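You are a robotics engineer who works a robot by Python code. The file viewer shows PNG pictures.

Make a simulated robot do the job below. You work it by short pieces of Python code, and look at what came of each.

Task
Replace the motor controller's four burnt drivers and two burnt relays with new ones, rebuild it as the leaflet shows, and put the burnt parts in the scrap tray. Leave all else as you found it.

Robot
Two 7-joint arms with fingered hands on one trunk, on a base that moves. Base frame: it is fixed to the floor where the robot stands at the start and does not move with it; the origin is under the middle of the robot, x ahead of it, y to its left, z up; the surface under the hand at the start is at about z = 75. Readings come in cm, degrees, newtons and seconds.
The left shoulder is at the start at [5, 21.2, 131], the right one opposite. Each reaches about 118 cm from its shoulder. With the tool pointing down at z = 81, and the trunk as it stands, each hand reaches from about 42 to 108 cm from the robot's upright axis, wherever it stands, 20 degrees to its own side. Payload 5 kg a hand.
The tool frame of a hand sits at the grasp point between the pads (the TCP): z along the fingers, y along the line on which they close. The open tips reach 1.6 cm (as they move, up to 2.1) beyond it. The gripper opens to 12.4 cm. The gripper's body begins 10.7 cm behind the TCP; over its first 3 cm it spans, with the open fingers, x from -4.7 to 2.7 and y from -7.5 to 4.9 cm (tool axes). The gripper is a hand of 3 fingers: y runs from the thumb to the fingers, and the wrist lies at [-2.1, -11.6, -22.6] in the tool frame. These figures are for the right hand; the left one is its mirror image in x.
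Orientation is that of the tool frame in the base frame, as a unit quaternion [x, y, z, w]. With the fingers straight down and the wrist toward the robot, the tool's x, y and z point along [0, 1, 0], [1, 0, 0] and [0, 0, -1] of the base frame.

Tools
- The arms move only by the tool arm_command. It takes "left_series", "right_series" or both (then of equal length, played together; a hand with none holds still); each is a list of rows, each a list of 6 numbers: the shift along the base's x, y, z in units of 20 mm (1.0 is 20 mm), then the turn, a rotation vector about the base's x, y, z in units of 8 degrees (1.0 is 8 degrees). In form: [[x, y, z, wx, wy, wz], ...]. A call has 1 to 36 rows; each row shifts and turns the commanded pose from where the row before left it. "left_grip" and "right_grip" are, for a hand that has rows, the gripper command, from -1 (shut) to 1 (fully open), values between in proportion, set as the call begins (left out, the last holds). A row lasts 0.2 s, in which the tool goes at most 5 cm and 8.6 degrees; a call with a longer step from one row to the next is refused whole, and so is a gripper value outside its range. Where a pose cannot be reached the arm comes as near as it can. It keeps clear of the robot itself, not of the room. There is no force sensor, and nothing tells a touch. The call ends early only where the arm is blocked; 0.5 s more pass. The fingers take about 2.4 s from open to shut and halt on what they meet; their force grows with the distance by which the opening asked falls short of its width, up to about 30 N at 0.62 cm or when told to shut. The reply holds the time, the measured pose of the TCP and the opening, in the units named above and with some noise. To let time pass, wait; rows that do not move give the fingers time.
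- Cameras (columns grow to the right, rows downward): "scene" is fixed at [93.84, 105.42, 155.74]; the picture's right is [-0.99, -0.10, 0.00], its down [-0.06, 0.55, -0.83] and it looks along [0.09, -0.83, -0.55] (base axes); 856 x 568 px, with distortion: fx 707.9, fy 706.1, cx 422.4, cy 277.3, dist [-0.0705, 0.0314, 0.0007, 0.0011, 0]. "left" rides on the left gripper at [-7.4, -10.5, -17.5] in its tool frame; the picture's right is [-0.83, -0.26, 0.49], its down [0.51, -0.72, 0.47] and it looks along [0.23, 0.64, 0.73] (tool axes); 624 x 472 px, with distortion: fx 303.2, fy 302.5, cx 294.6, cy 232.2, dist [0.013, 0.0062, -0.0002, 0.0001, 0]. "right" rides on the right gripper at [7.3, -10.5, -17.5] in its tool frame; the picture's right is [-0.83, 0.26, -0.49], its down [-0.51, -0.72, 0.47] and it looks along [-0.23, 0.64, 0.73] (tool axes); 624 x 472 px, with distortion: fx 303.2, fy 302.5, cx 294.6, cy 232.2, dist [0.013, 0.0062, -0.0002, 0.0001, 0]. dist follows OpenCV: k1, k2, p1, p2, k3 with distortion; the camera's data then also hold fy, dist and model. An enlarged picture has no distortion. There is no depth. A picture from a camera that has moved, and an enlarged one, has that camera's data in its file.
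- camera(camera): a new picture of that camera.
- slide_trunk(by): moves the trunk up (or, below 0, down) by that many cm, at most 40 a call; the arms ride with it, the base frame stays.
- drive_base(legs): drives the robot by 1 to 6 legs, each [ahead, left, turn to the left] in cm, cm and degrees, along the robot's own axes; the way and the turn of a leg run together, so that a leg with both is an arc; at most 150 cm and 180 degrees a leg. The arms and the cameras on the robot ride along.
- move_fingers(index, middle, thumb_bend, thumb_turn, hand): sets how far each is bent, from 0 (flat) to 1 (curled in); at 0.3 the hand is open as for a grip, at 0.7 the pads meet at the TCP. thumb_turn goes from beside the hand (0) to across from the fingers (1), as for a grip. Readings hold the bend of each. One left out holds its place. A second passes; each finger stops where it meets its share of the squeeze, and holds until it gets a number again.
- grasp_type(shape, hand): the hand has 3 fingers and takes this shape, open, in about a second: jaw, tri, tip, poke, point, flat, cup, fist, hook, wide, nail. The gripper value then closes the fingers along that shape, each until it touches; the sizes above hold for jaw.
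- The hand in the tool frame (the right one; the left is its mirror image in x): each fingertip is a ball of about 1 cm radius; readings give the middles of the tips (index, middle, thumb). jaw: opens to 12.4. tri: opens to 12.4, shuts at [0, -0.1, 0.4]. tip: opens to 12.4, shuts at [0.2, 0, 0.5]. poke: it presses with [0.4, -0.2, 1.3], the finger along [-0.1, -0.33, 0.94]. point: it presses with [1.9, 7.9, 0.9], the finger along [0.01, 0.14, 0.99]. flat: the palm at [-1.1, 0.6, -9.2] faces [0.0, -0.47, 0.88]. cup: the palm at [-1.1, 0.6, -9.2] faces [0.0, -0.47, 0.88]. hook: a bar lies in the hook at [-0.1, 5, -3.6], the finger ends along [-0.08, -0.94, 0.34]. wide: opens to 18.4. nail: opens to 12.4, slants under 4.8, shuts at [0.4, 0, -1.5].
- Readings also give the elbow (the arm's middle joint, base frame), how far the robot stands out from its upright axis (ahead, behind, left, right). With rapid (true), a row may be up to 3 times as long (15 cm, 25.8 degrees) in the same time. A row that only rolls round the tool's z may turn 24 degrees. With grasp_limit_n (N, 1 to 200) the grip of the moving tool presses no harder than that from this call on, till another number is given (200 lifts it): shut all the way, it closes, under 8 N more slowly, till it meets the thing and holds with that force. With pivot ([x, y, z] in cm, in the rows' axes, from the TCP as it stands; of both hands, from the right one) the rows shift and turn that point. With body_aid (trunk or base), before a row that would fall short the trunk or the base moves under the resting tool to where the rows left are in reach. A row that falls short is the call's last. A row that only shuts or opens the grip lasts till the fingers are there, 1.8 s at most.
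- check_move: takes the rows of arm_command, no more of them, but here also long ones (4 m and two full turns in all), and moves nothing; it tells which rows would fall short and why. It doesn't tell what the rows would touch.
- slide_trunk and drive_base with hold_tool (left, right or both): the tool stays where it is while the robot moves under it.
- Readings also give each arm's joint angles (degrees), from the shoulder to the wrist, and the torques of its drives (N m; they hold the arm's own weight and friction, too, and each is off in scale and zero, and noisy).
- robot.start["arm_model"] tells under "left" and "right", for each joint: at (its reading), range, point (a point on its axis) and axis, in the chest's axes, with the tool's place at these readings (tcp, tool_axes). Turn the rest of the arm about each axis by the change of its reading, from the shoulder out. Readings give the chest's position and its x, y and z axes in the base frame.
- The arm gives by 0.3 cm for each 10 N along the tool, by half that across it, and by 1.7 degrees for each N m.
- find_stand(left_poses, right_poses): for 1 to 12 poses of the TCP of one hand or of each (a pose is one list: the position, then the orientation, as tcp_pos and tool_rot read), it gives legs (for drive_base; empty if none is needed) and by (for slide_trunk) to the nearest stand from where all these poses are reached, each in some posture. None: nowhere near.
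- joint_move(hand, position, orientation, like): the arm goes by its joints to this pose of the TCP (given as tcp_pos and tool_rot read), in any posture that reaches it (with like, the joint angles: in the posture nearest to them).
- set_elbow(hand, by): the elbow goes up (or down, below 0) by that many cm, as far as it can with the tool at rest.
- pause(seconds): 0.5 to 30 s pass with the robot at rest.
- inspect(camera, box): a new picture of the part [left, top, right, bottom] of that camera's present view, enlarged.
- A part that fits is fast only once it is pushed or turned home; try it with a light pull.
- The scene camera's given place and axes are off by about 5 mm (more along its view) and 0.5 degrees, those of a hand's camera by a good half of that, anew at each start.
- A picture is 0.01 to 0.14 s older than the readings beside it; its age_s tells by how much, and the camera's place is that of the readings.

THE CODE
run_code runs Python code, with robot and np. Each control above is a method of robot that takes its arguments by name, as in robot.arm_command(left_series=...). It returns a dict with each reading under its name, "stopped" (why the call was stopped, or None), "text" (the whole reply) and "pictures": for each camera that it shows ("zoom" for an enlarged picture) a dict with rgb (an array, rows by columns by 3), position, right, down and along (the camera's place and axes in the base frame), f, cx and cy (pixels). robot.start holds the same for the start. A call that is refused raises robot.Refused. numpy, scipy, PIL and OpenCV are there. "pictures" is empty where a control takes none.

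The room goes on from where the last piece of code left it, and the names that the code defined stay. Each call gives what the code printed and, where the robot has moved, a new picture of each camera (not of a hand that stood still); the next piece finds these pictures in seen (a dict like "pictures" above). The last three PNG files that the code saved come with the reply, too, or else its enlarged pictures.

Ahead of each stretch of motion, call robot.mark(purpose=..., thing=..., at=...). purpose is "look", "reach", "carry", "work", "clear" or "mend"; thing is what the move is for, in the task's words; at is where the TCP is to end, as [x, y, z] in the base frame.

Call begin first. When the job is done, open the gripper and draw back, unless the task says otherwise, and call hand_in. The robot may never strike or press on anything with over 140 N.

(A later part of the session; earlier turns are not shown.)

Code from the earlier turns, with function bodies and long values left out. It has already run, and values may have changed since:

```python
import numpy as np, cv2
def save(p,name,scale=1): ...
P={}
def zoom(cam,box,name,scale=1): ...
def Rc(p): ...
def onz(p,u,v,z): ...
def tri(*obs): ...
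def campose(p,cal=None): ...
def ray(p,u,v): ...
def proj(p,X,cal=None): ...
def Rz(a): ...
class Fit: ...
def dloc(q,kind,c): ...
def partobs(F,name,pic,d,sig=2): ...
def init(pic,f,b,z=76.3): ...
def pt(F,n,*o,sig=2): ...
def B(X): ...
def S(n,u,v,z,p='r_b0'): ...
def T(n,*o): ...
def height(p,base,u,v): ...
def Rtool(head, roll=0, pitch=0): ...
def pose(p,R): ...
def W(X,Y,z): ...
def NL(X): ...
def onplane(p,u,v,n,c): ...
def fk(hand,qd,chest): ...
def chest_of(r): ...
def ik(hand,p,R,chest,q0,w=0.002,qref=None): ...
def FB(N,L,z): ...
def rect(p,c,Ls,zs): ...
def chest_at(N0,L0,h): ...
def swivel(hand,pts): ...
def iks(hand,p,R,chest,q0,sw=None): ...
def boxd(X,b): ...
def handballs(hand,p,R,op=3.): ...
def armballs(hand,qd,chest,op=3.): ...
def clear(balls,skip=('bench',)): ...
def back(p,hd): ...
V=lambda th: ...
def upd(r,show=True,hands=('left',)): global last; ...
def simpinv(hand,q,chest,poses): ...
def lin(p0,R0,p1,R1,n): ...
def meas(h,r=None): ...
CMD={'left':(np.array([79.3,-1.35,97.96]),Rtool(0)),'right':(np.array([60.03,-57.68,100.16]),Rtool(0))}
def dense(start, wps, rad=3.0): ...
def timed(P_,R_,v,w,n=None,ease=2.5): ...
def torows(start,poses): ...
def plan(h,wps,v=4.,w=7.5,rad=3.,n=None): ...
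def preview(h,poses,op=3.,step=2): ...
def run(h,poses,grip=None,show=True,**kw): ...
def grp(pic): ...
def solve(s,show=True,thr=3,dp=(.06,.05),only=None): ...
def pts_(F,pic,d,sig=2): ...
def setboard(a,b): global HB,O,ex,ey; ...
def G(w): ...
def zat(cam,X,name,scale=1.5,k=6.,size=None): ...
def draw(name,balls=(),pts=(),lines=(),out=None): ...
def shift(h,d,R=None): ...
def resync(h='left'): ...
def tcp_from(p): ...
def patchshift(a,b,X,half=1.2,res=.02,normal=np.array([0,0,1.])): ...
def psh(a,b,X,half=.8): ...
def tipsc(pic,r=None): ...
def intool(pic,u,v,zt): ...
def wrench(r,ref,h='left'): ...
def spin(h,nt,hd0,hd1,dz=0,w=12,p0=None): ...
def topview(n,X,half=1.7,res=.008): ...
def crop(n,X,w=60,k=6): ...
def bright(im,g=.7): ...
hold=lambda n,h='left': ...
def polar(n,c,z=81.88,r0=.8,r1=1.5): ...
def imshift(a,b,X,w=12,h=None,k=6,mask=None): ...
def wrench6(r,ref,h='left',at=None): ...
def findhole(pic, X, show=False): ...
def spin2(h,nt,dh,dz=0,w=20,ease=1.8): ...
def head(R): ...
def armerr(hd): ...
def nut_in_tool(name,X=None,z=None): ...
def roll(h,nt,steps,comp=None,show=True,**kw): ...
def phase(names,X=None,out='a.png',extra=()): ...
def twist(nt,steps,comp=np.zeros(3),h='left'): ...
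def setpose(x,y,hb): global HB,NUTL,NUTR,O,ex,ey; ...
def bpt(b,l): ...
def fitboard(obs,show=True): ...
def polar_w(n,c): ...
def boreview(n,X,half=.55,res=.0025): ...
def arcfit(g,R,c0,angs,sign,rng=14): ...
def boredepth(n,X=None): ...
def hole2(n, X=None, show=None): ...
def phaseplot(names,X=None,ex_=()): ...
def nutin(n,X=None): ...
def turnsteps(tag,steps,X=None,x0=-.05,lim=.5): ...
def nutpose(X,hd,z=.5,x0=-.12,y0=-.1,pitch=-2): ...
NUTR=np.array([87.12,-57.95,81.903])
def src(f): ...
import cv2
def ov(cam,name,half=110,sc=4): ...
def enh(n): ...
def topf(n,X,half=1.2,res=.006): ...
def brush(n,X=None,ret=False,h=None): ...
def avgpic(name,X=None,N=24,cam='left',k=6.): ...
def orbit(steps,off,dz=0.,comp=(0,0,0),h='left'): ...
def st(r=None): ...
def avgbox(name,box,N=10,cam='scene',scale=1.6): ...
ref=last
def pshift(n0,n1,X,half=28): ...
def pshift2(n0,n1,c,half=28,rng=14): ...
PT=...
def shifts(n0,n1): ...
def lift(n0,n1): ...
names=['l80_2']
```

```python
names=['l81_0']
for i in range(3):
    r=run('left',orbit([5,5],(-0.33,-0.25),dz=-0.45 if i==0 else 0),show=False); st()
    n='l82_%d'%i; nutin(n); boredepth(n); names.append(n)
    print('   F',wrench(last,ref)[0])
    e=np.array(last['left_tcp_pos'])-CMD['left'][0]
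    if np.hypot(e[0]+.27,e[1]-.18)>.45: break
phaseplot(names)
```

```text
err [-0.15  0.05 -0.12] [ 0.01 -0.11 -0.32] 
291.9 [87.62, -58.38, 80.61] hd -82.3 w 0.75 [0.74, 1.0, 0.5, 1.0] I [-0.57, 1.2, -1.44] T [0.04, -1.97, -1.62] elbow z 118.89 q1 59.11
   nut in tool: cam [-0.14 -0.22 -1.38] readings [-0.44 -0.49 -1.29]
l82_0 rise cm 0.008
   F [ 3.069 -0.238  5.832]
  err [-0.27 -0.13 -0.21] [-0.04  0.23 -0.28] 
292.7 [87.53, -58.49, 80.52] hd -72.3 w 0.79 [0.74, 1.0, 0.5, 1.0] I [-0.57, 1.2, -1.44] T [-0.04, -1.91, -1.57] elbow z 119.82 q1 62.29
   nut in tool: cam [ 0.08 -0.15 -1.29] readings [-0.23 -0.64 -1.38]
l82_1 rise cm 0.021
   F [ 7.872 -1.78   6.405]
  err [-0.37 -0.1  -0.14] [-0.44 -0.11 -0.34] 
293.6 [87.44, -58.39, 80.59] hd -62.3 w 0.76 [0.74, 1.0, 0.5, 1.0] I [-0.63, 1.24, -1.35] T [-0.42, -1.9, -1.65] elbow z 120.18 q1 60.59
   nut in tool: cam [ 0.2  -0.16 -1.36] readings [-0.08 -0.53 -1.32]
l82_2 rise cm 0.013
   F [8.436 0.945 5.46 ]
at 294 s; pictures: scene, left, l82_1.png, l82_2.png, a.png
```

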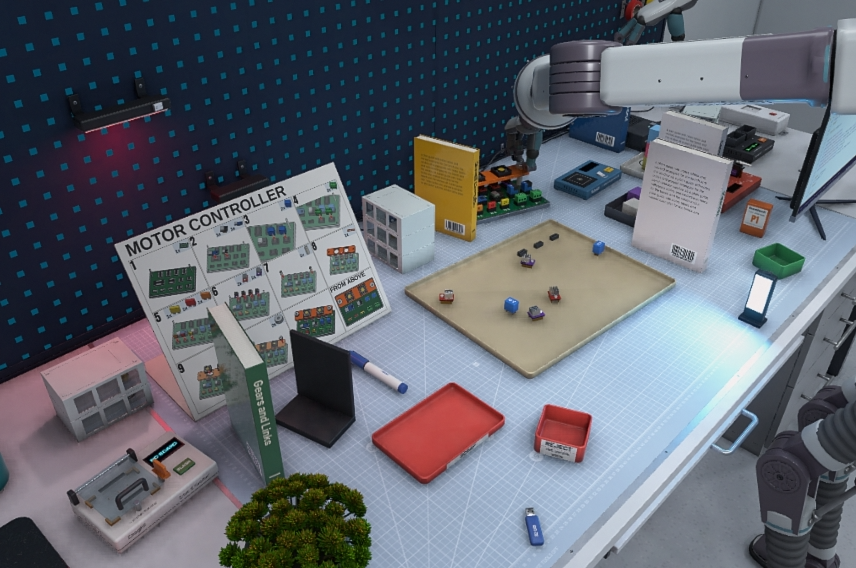

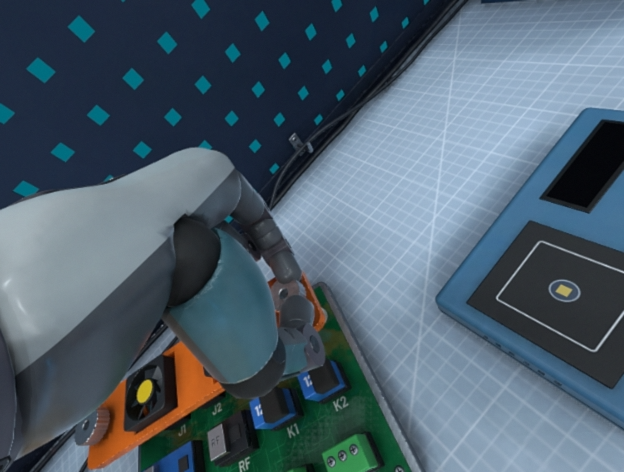

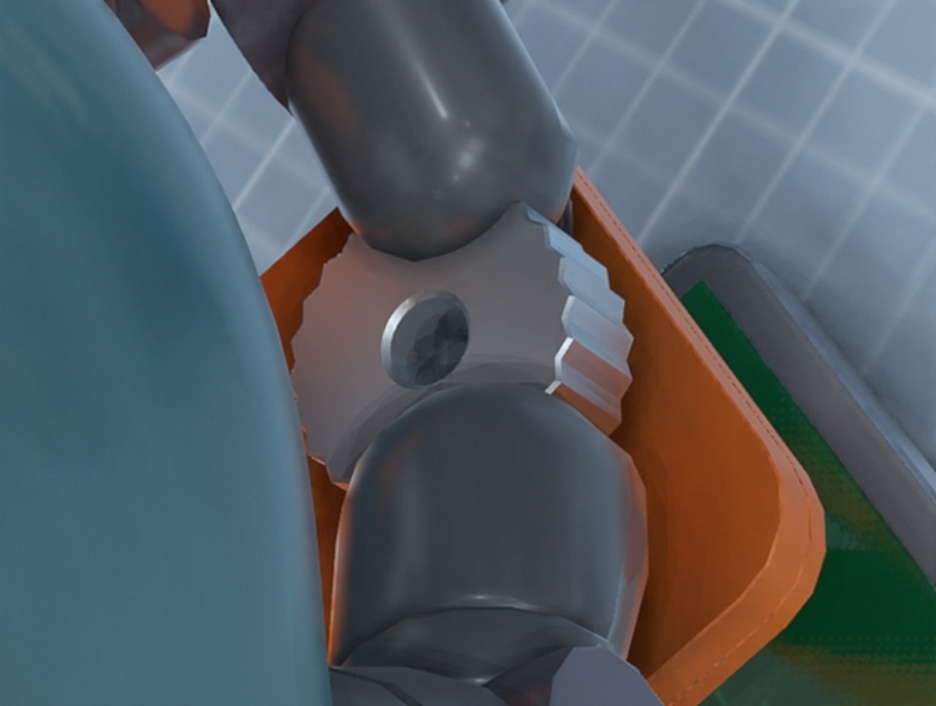

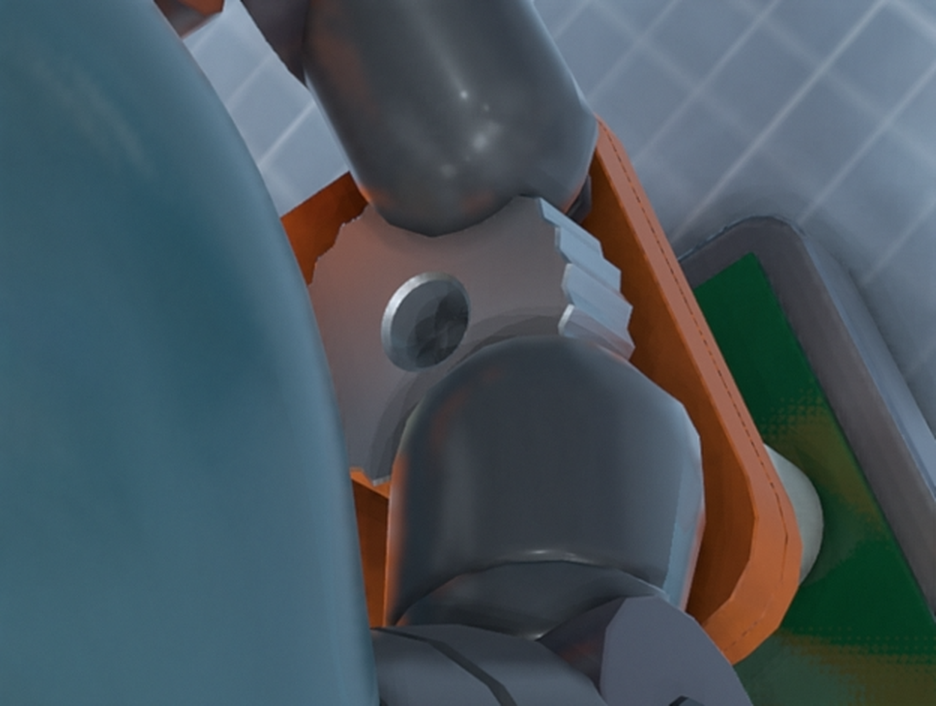

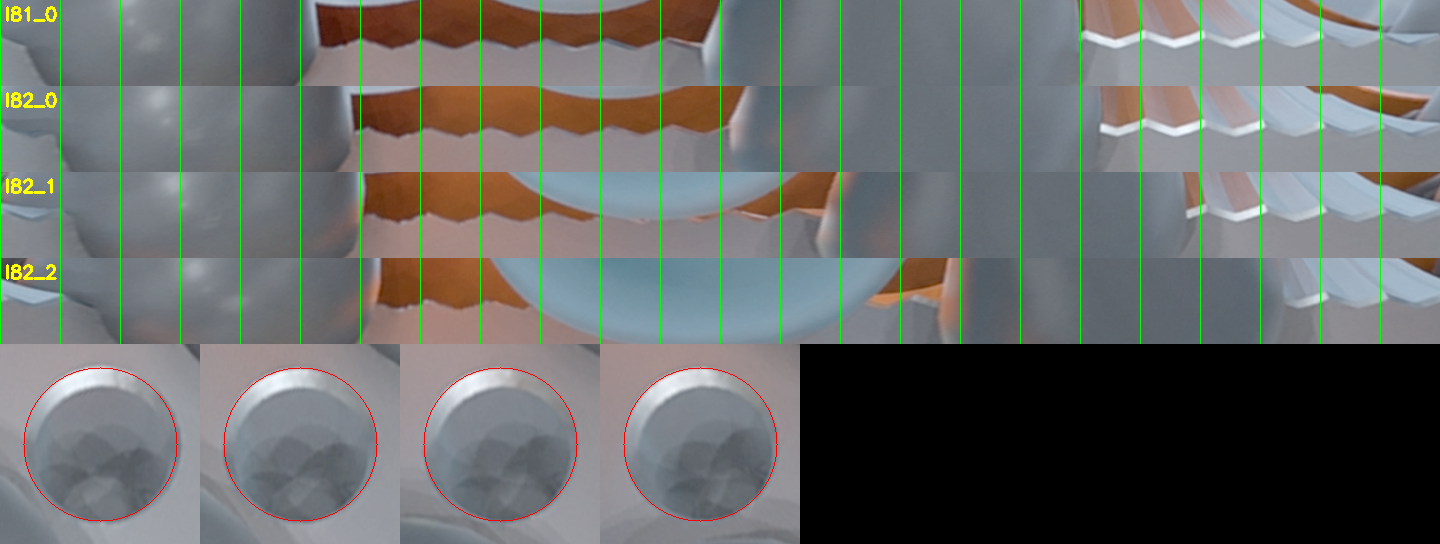

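```python
Rn=CMD['left'][1]
NUTR=NUTR+np.array([0.29,-0.13,0])
r=run('left',[shift('left',Rn[:,0]*0.25+np.array([0,0,-0.2])),shift('left',Rn[:,0]*0.45+Rn[:,1]*0.08+np.array([0,0,-0.4]))],grasp_limit_n=10,show=False); st()
nutin('l83_s'); print('   F',wrench(last,ref)[0]); names=['l83_s']
r=run('left',orbit([14],(-0.35,-0.25)),rapid=True,show=False); st()
nutin('l83_0'); names.append('l83_0'); phaseplot(['l82_2']+names)
```

```text
err [-0.77 -0.22  0.21] [-0.47  0.   -0.34] 
294.4 [87.48, -58.37, 80.54] hd -62.3 w 0.86 [0.74, 1.0, 0.5, 1.0] I [-0.61, 1.25, -1.4] T [-0.56, -1.87, -1.6] elbow z 120.27 q1 55.73
   nut in tool: cam [ 0.2  -0.1  -1.31] readings [ 0.07 -0.28 -1.37]
   F [13.938  2.388 -1.876]
  err [-0.52 -0.2   0.26] [-0.51  0.05 -0.42] 
295.2 [87.73, -58.25, 80.59] hd -48.4 w 0.93 [0.74, 1.0, 0.5, 1.0] I [-0.61, 1.25, -1.4] T [-0.45, -1.97, -1.6] elbow z 119.35 q1 55.38
   nut in tool: cam [-0.04 -0.17 -1.35] readings [-0.14 -0.33 -1.31]
at 295 s; pictures: scene, left, l83_s.png, l83_0.png, a.png
```

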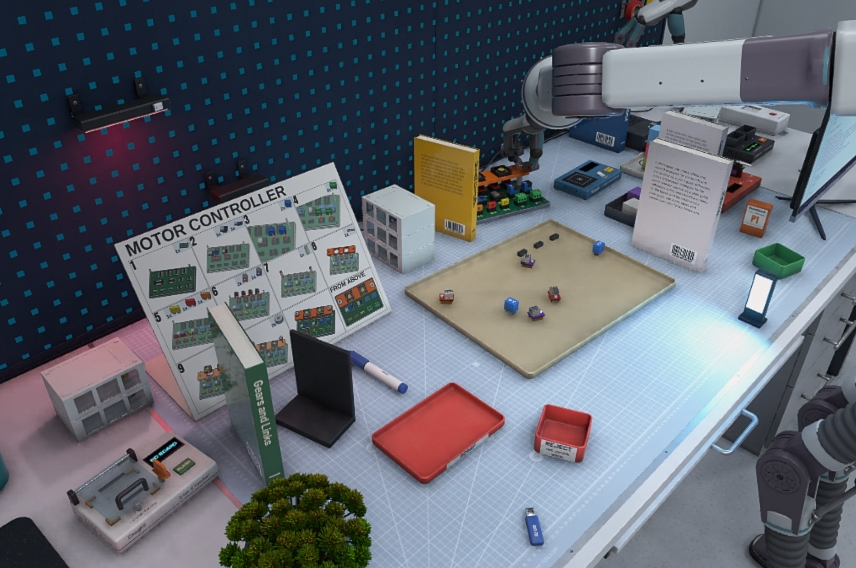

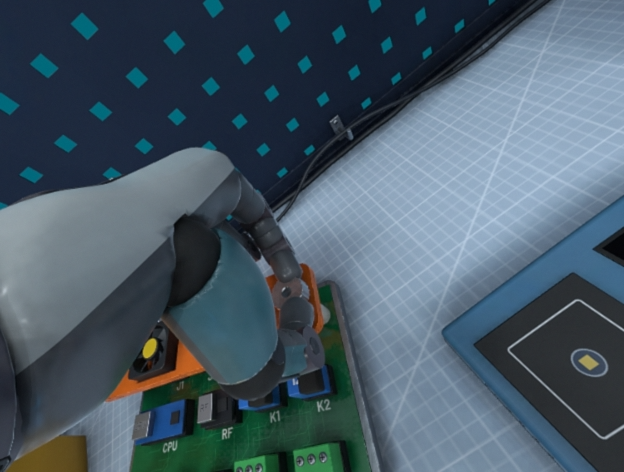

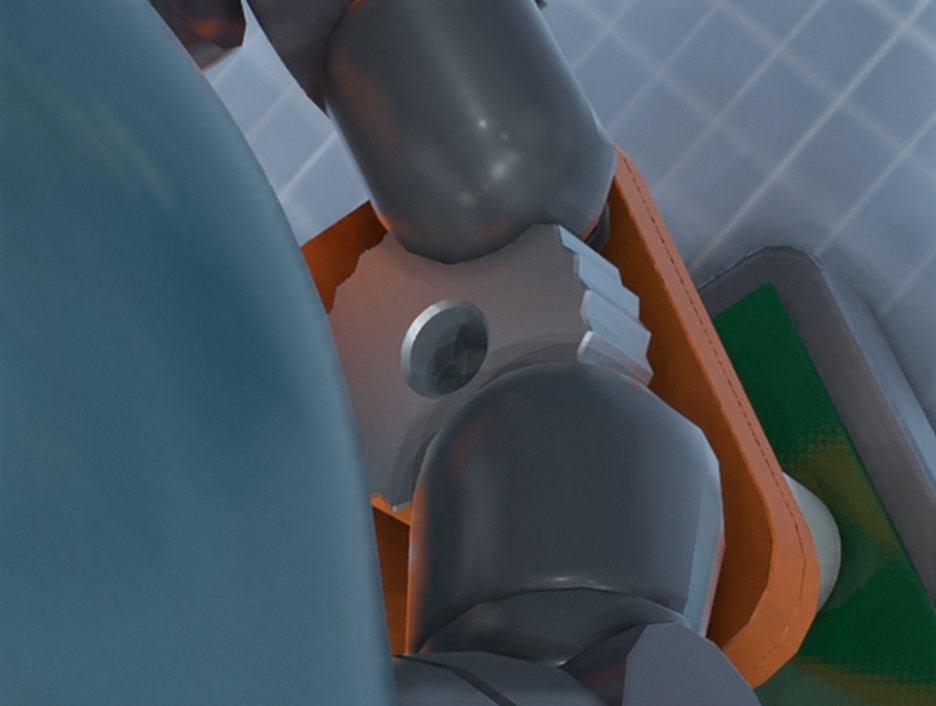

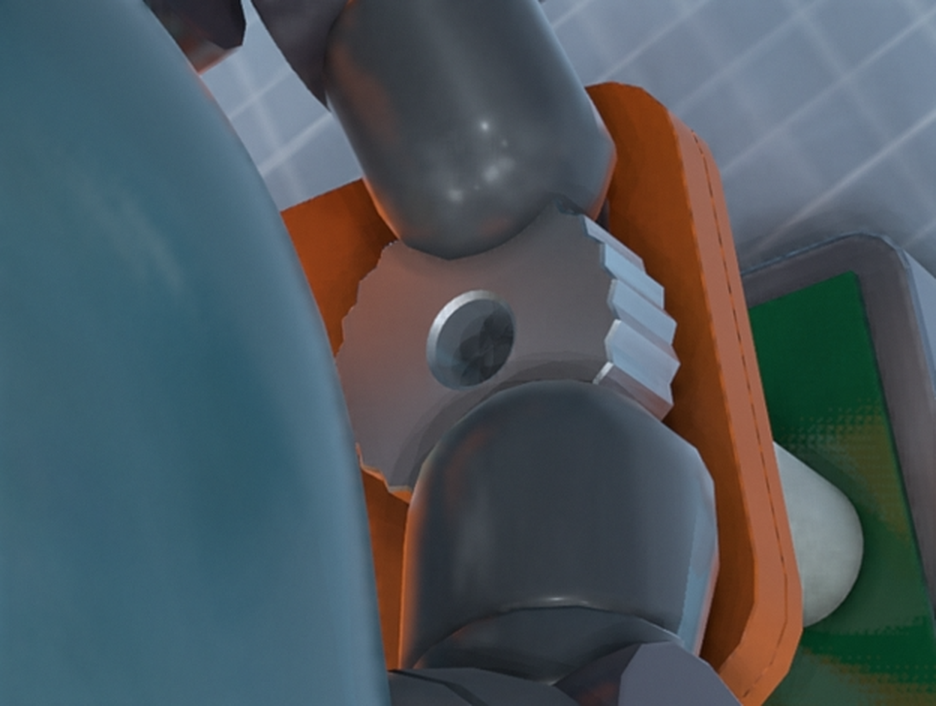

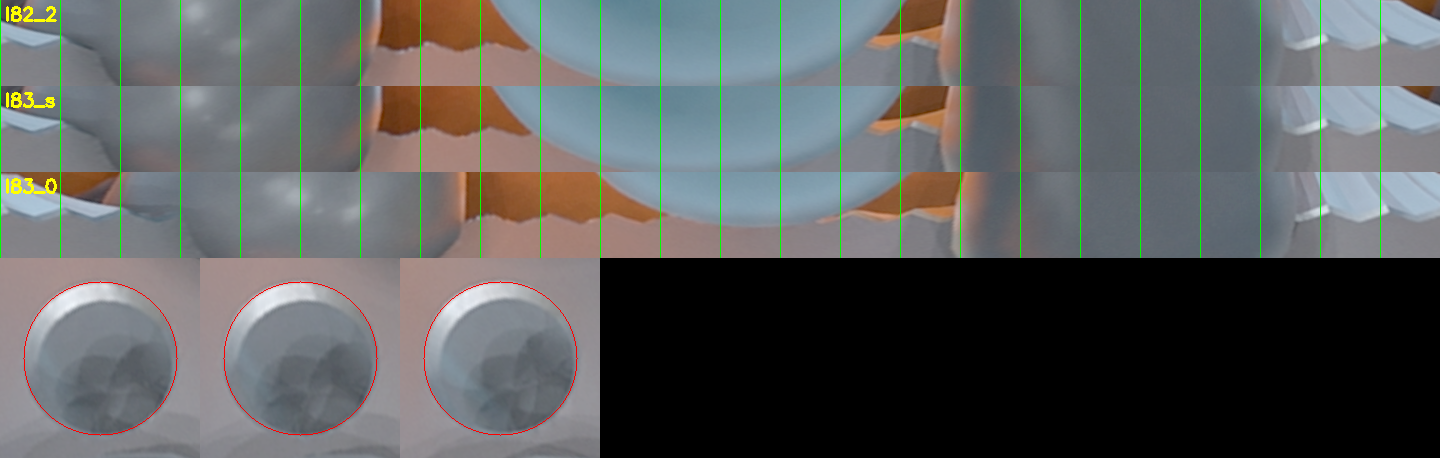

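```python
names=['l83_0']
for i in range(2):
    r=run('left',orbit([-5,-5],(-0.35,-0.25)),show=False); st()
    n='l84_%d'%i; nutin(n); names.append(n)
    print('   F',wrench(last,ref)[0])
phaseplot(names)
```

```text
err [-0.45 -0.23  0.12] [-0.38 -0.35  0.05] 
296.0 [87.8, -58.35, 80.45] hd -58.0 w 0.99 [0.74, 1.0, 0.5, 1.0] I [-0.61, 1.25, -1.4] T [-0.57, -2.02, -1.63] elbow z 119.9 q1 55.98
   nut in tool: cam [-0.11 -0.16 -1.28] readings [-0.18 -0.42 -1.46]
   F [11.802 -1.2   -1.503]
  err [-0.35 -0.01  0.21] [-0.27 -0.4   0.01] 
296.7 [87.89, -58.21, 80.54] hd -68.0 w 1.07 [0.74, 1.0, 0.5, 1.0] I [-0.6, 1.44, -1.4] T [-0.54, -2.04, -1.55] elbow z 120.46 q1 54.06
   nut in tool: cam [-0.33 -0.16 -1.36] readings [-0.39 -0.29 -1.37]
   F [ 9.551 -3.166 -3.884]
at 297 s; pictures: scene, left, l84_0.png, l84_1.png, a.png
```

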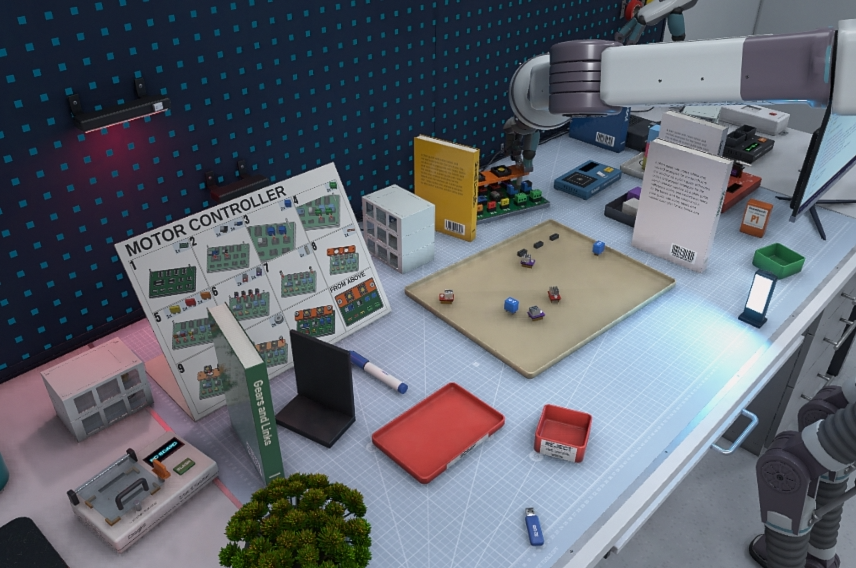

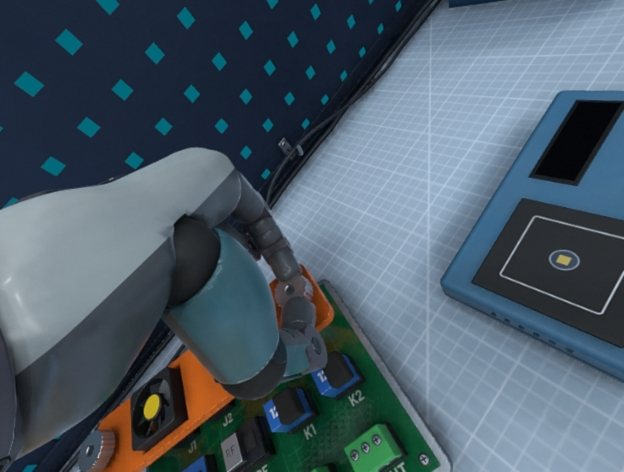

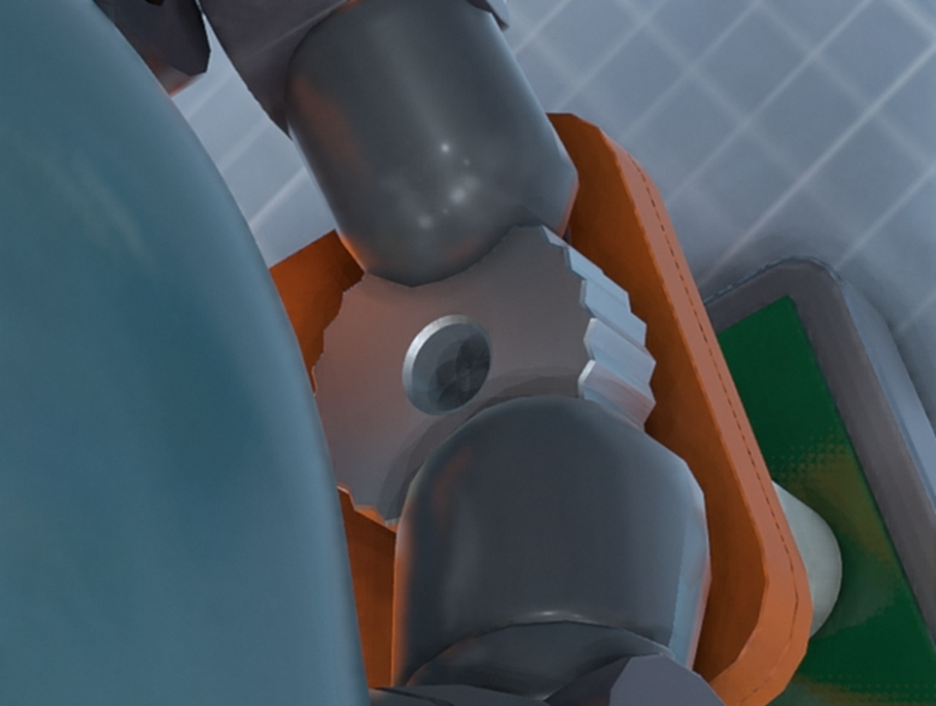

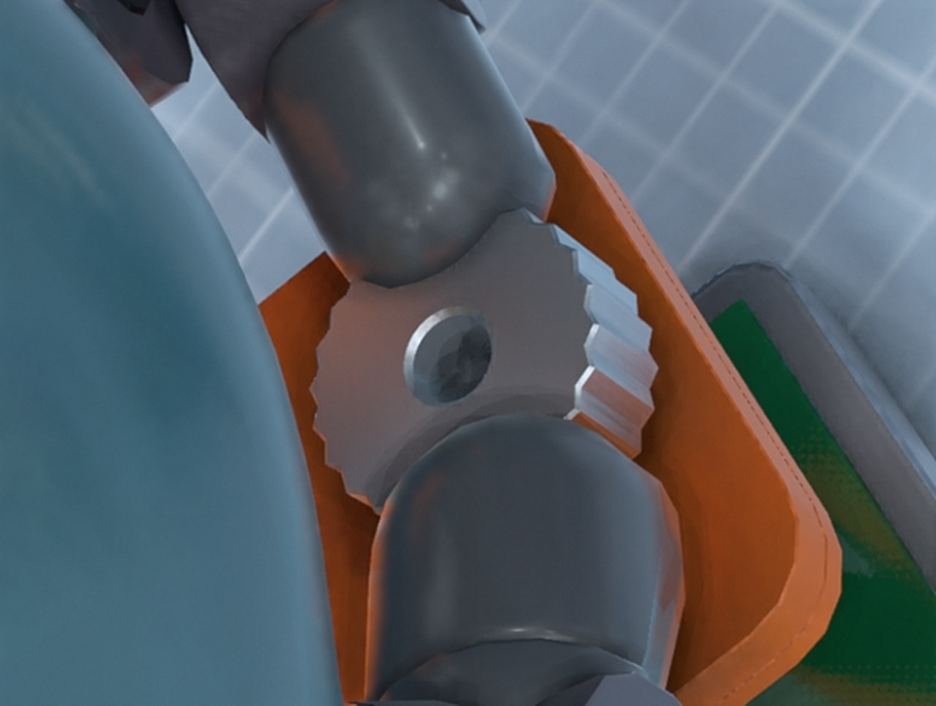

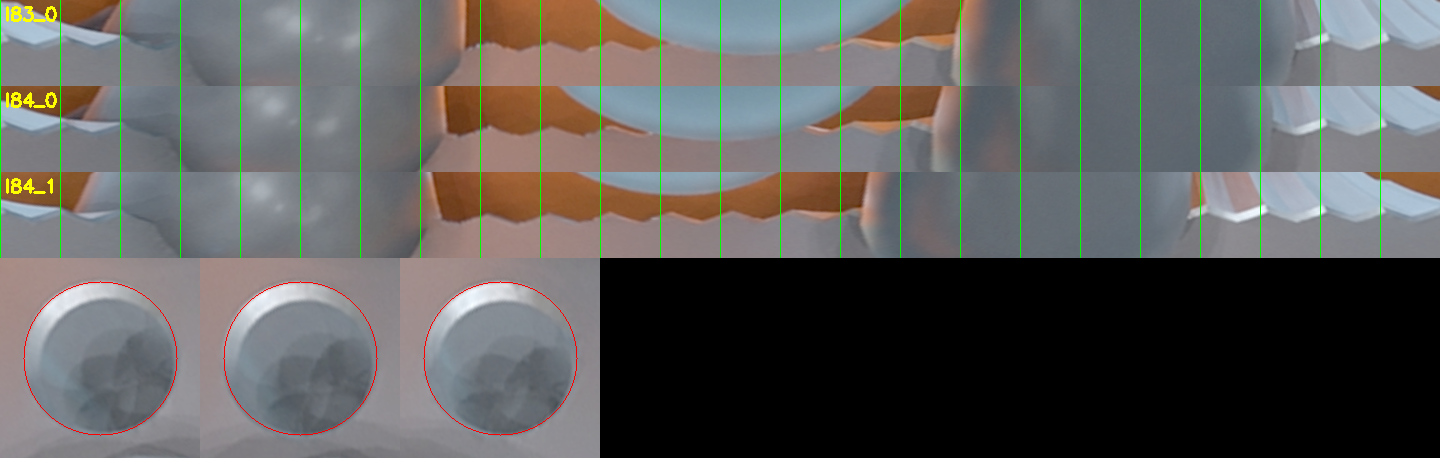

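```python
Rn=CMD['left'][1]
r=run('left',[shift('left',np.array([0,-0.05,-0.3])),shift('left',np.array([0,-0.1,-0.6]))],show=False); st()
nutin('l85_s'); print('   F',wrench(last,ref)[0]); names=['l84_1','l85_s']
for i in range(2):
    r=run('left',orbit([5,5],(-0.4,-0.25)),show=False); st()
    n='l85_%d'%i; nutin(n); names.append(n)
    print('   F',wrench(last,ref)[0])
phaseplot(names)
```

```text
err [-0.3   0.06  0.69] [-0.52 -0.33  0.15] 
297.3 [87.94, -58.24, 80.42] hd -67.9 w 1.1 [0.74, 1.0, 0.5, 1.0] I [-0.6, 1.44, -1.4] T [-0.41, -2.0, -1.65] elbow z 120.36 q1 48.51
   nut in tool: cam [-0.28 -0.13 -1.39] readings [-0.43 -0.33 -1.49]
   F [  8.189  -4.62  -10.519]
  err [-0.33 -0.05  0.6 ] [-0.32  0.27 -0.31] 
298.1 [87.92, -58.26, 80.33] hd -58.3 w 1.16 [0.74, 1.0, 0.5, 1.0] I [-0.62, 1.33, -1.5] T [-0.14, -2.17, -1.62] elbow z 120.12 q1 48.88
   nut in tool: cam [-0.31 -0.24 -1.59] readings [-0.35 -0.42 -1.57]
   F [  9.491  -4.458 -10.289]
  err [-0.34 -0.09  0.55] [-0.49  0.3  -0.27] 
298.8 [87.9, -58.22, 80.28] hd -48.3 w 1.2 [0.74, 1.0, 0.5, 1.0] I [-0.62, 1.33, -1.5] T [0.06, -2.08, -1.64] elbow z 119.4 q1 48.18
   nut in tool: cam [-0.26 -0.23 -1.61] readings [-0.29 -0.43 -1.62]
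   F [ 7.887 -3.007 -9.872]
at 299 s; pictures: scene, left, l85_0.png, l85_1.png, a.png
```

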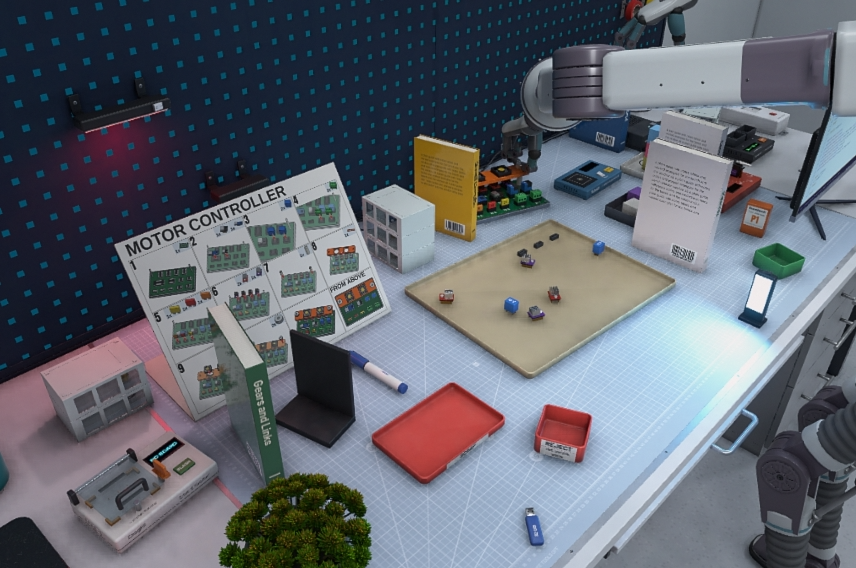

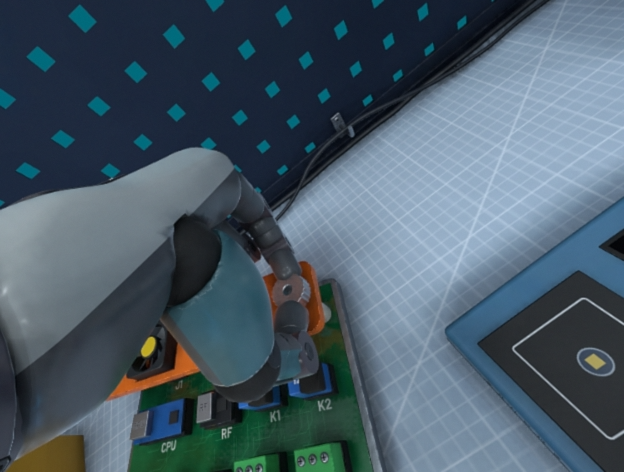

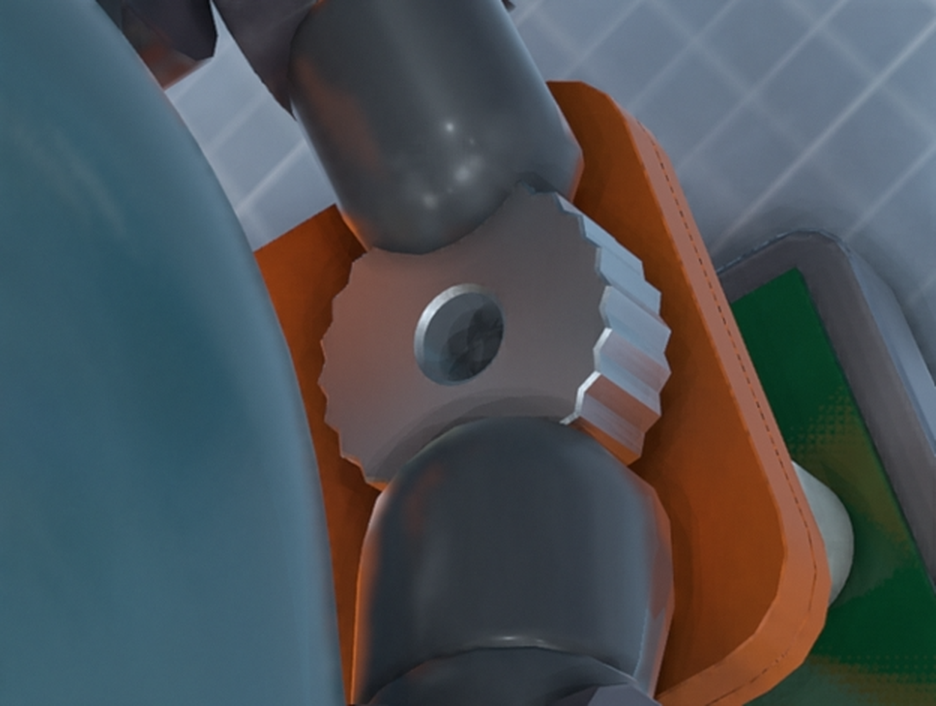

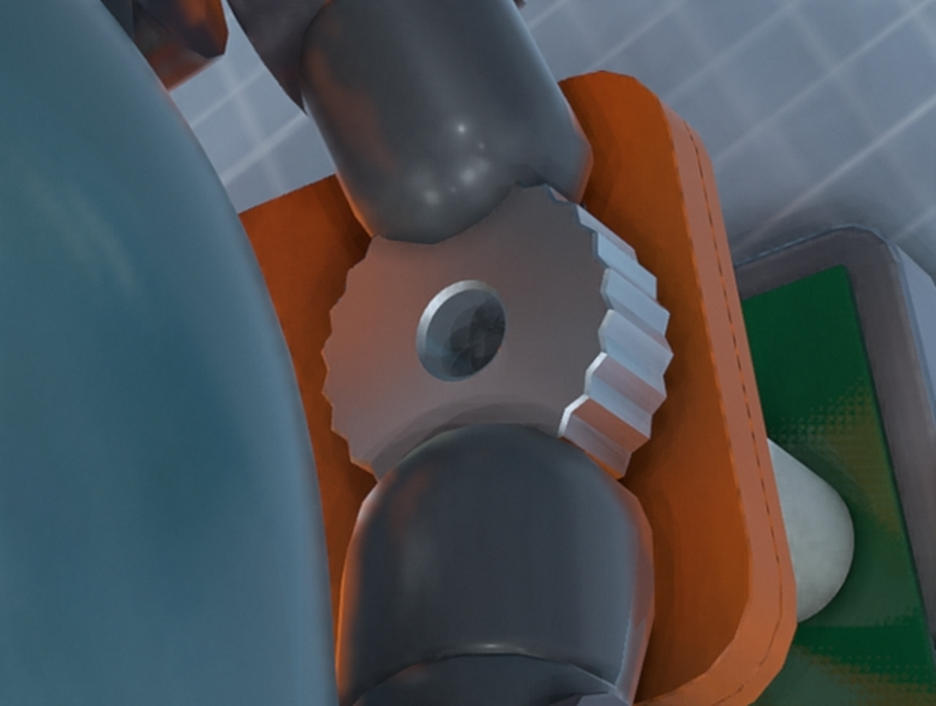

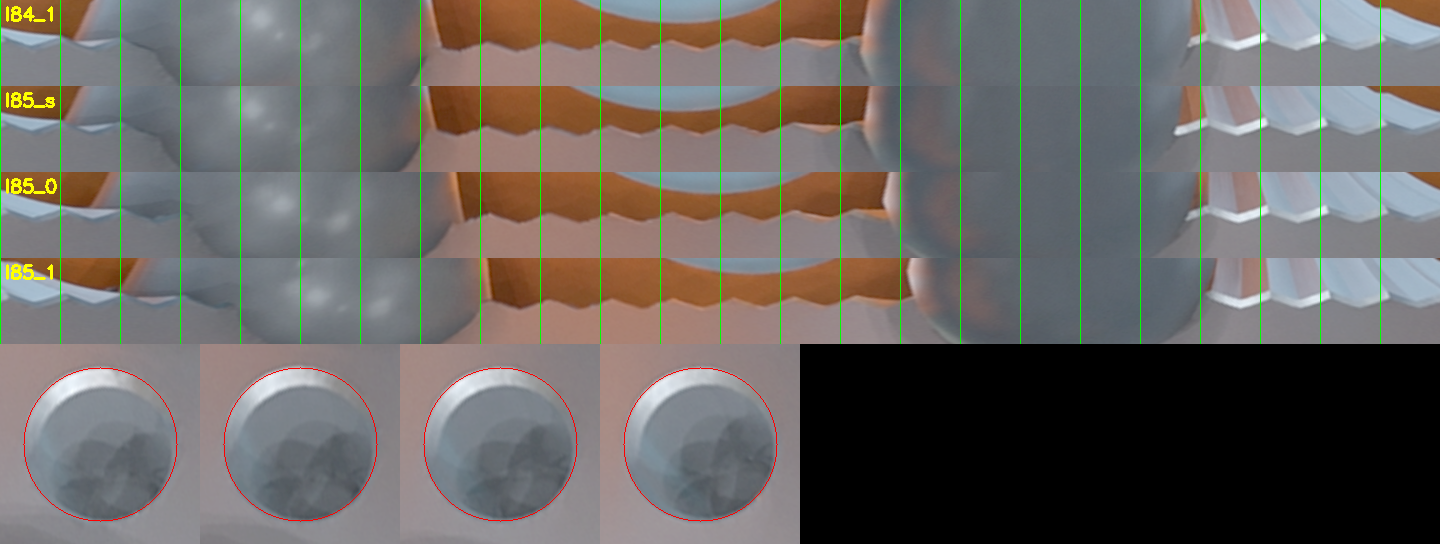

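```python
NUTR=NUTR+np.array([0.06,0.03,0])
tp=nutpose(NUTR,-102,z=-0.6,x0=-0.45,y0=-0.25,pitch=0); tp=(tp[0]+np.array([0.1,0,0]),tp[1]); print(tp[0],CMD['left'][0])
robot.mark(purpose='reach',thing='right thumb nut',at=[float(v) for v in tp[0]])
c0=CMD['left']; mid=(np.array([c0[0][0],c0[0][1]-0.1,80.3]),c0[1])
CMD['left']=mid; rest=plan('left',[tp],w=8.3); CMD['left']=c0
r=run('left',[mid]*3+rest,grip=G(3.6),show=False); st()
nutin('l86_a'); boredepth('l86_a'); zat('right',NUTR,'r86_a',scale=1.5,k=6)
```

```text
[ 88.108 -58.598  81.193] [ 88.241 -58.133  79.73 ]
  err [-0.28  0.13  0.09] [-0.11  0.01  0.07] 
301.6 [87.83, -58.47, 81.28] hd -101.9 w 3.61 [0.7, 0.93, 0.5, 1.0] I [-0.38, 2.77, -1.47] T [-0.13, -2.82, -1.6] elbow z 116.8 q1 54.47
   nut in tool: cam [-0.35 -0.07 -0.55] readings [-0.44 -0.34 -0.62]
l86_a rise cm -0.003
at 302 s; pictures: scene, left, l86_a.png, r86_a.png
```

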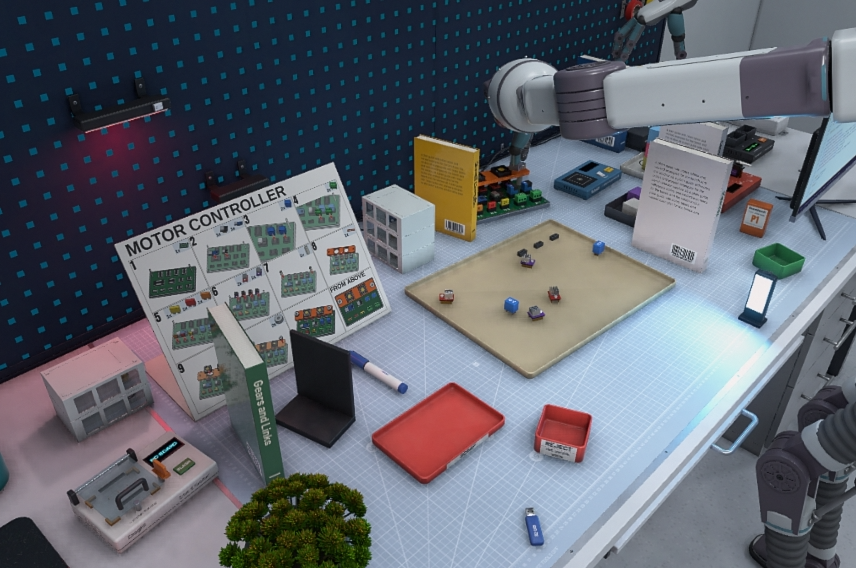

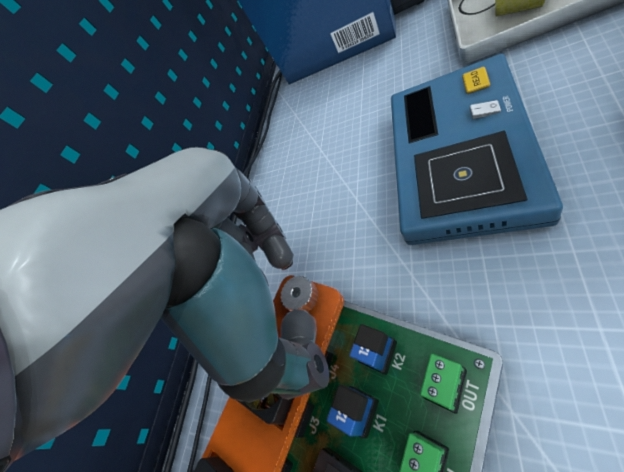

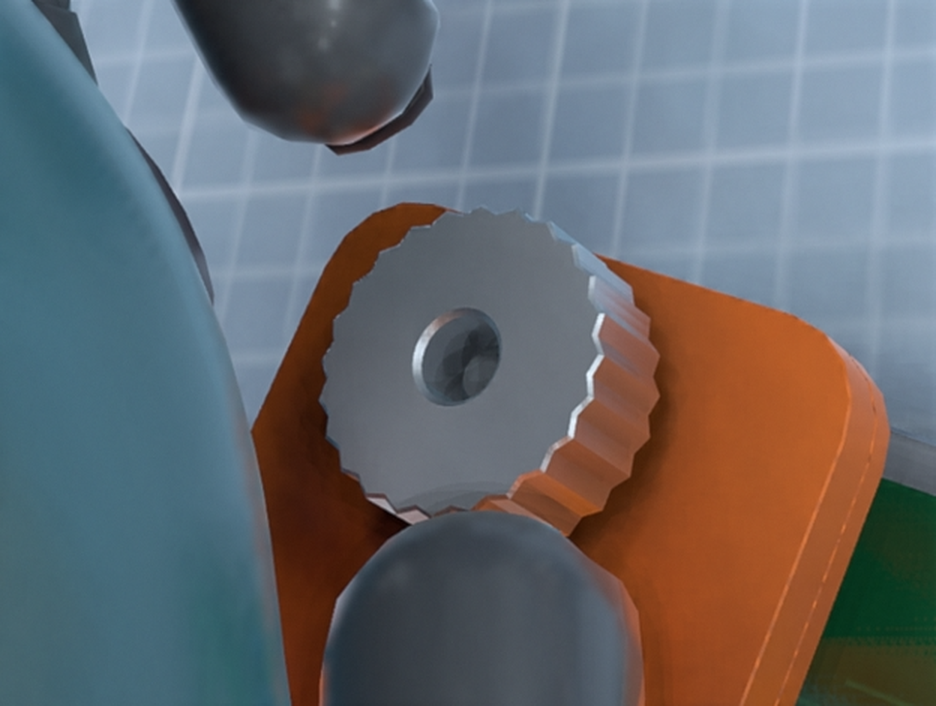

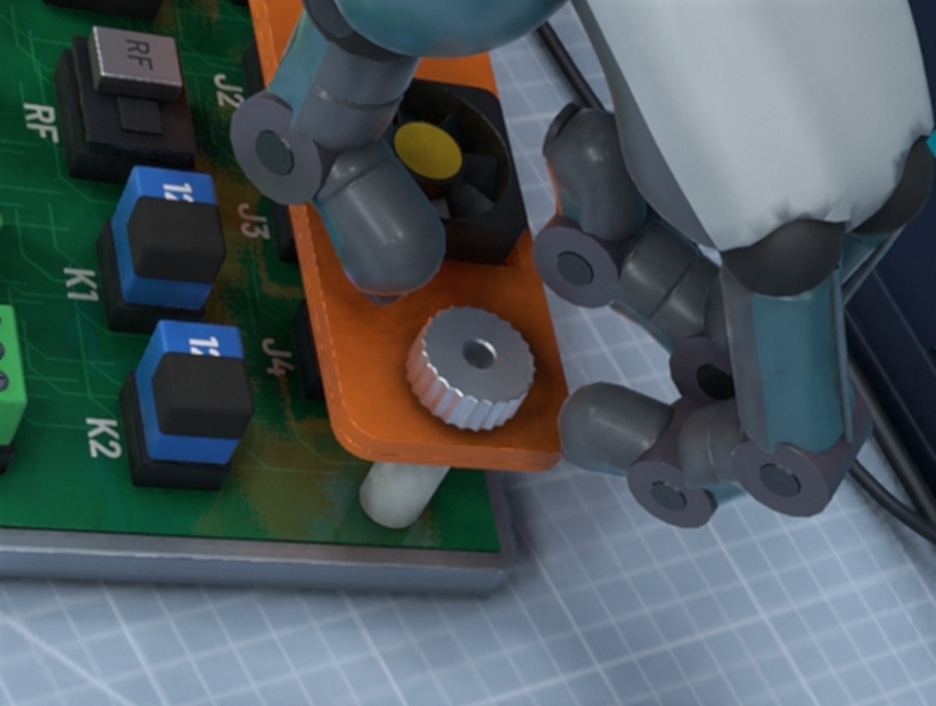

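```python
robot.mark(purpose='work',thing='right thumb nut',at=[87.85,-58.5,81.25])
ref=last
Rn=CMD['left'][1]
r=run('left',[shift('left',Rn[:,0]*0.05+Rn[:,1]*0.08+np.array([0,0,-0.1]))]*9,grip=-1,grasp_limit_n=16,show=False); st()
nutin('l86_s'); print('   F',wrench(last,ref)[0]); names=['l86_a','l86_s']; zat('right',NUTR,'r86_s',scale=1.5,k=6)
e=np.array(last['left_tcp_pos'])-CMD['left'][0]
if abs(e[2]-.1)<.4 and np.hypot(e[0]+.28,e[1]-.13)<.4:
  for i in range(2):
    r=run('left',orbit([5,5],(-0.4,-0.2)),show=False); st()
    n='l86_%d'%i; nutin(n); names.append(n)
    print('   F',wrench(last,ref)[0])
phaseplot(names)
```

```text
err [-0.12  0.09  0.23] [-0.11  0.01  0.07] 
303.9 [88.02, -58.6, 81.32] hd -101.9 w 1.49 [0.73, 0.98, 0.5, 1.0] I [-0.51, 1.57, -1.44] T [-0.31, -2.2, -1.54] elbow z 116.4 q1 52.19
   nut in tool: cam [-0.47 -0.15 -0.53] readings [-0.65 -0.42 -0.58]
   F [-1.158  1.533 -2.534]
  err [-0.2   0.06  0.24] [ 0.    0.11 -0.64] 
304.7 [87.98, -58.56, 81.33] hd -92.6 w 1.39 [0.73, 1.0, 0.5, 1.0] I [-0.51, 1.57, -1.44] T [0.01, -2.06, -1.6] elbow z 117.71 q1 49.63
   nut in tool: cam [-0.4  -0.22 -0.55] readings [-0.53 -0.49 -0.57]
   F [ 0.629  1.788 -4.965]
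  err [-0.1   0.1   0.29] [-0.14  0.33 -0.32] 
305.5 [88.11, -58.45, 81.38] hd -82.3 w 1.4 [0.73, 1.0, 0.5, 1.0] I [-0.51, 1.57, -1.44] T [0.01, -2.06, -1.6] elbow z 120.02 q1 49.38
   nut in tool: cam [-0.47 -0.23 -0.51] readings [-0.58 -0.48 -0.52]
   F [ 0.95  -0.493 -6.36 ]
at 305 s; pictures: scene, left, l86_0.png, l86_1.png, a.png
```

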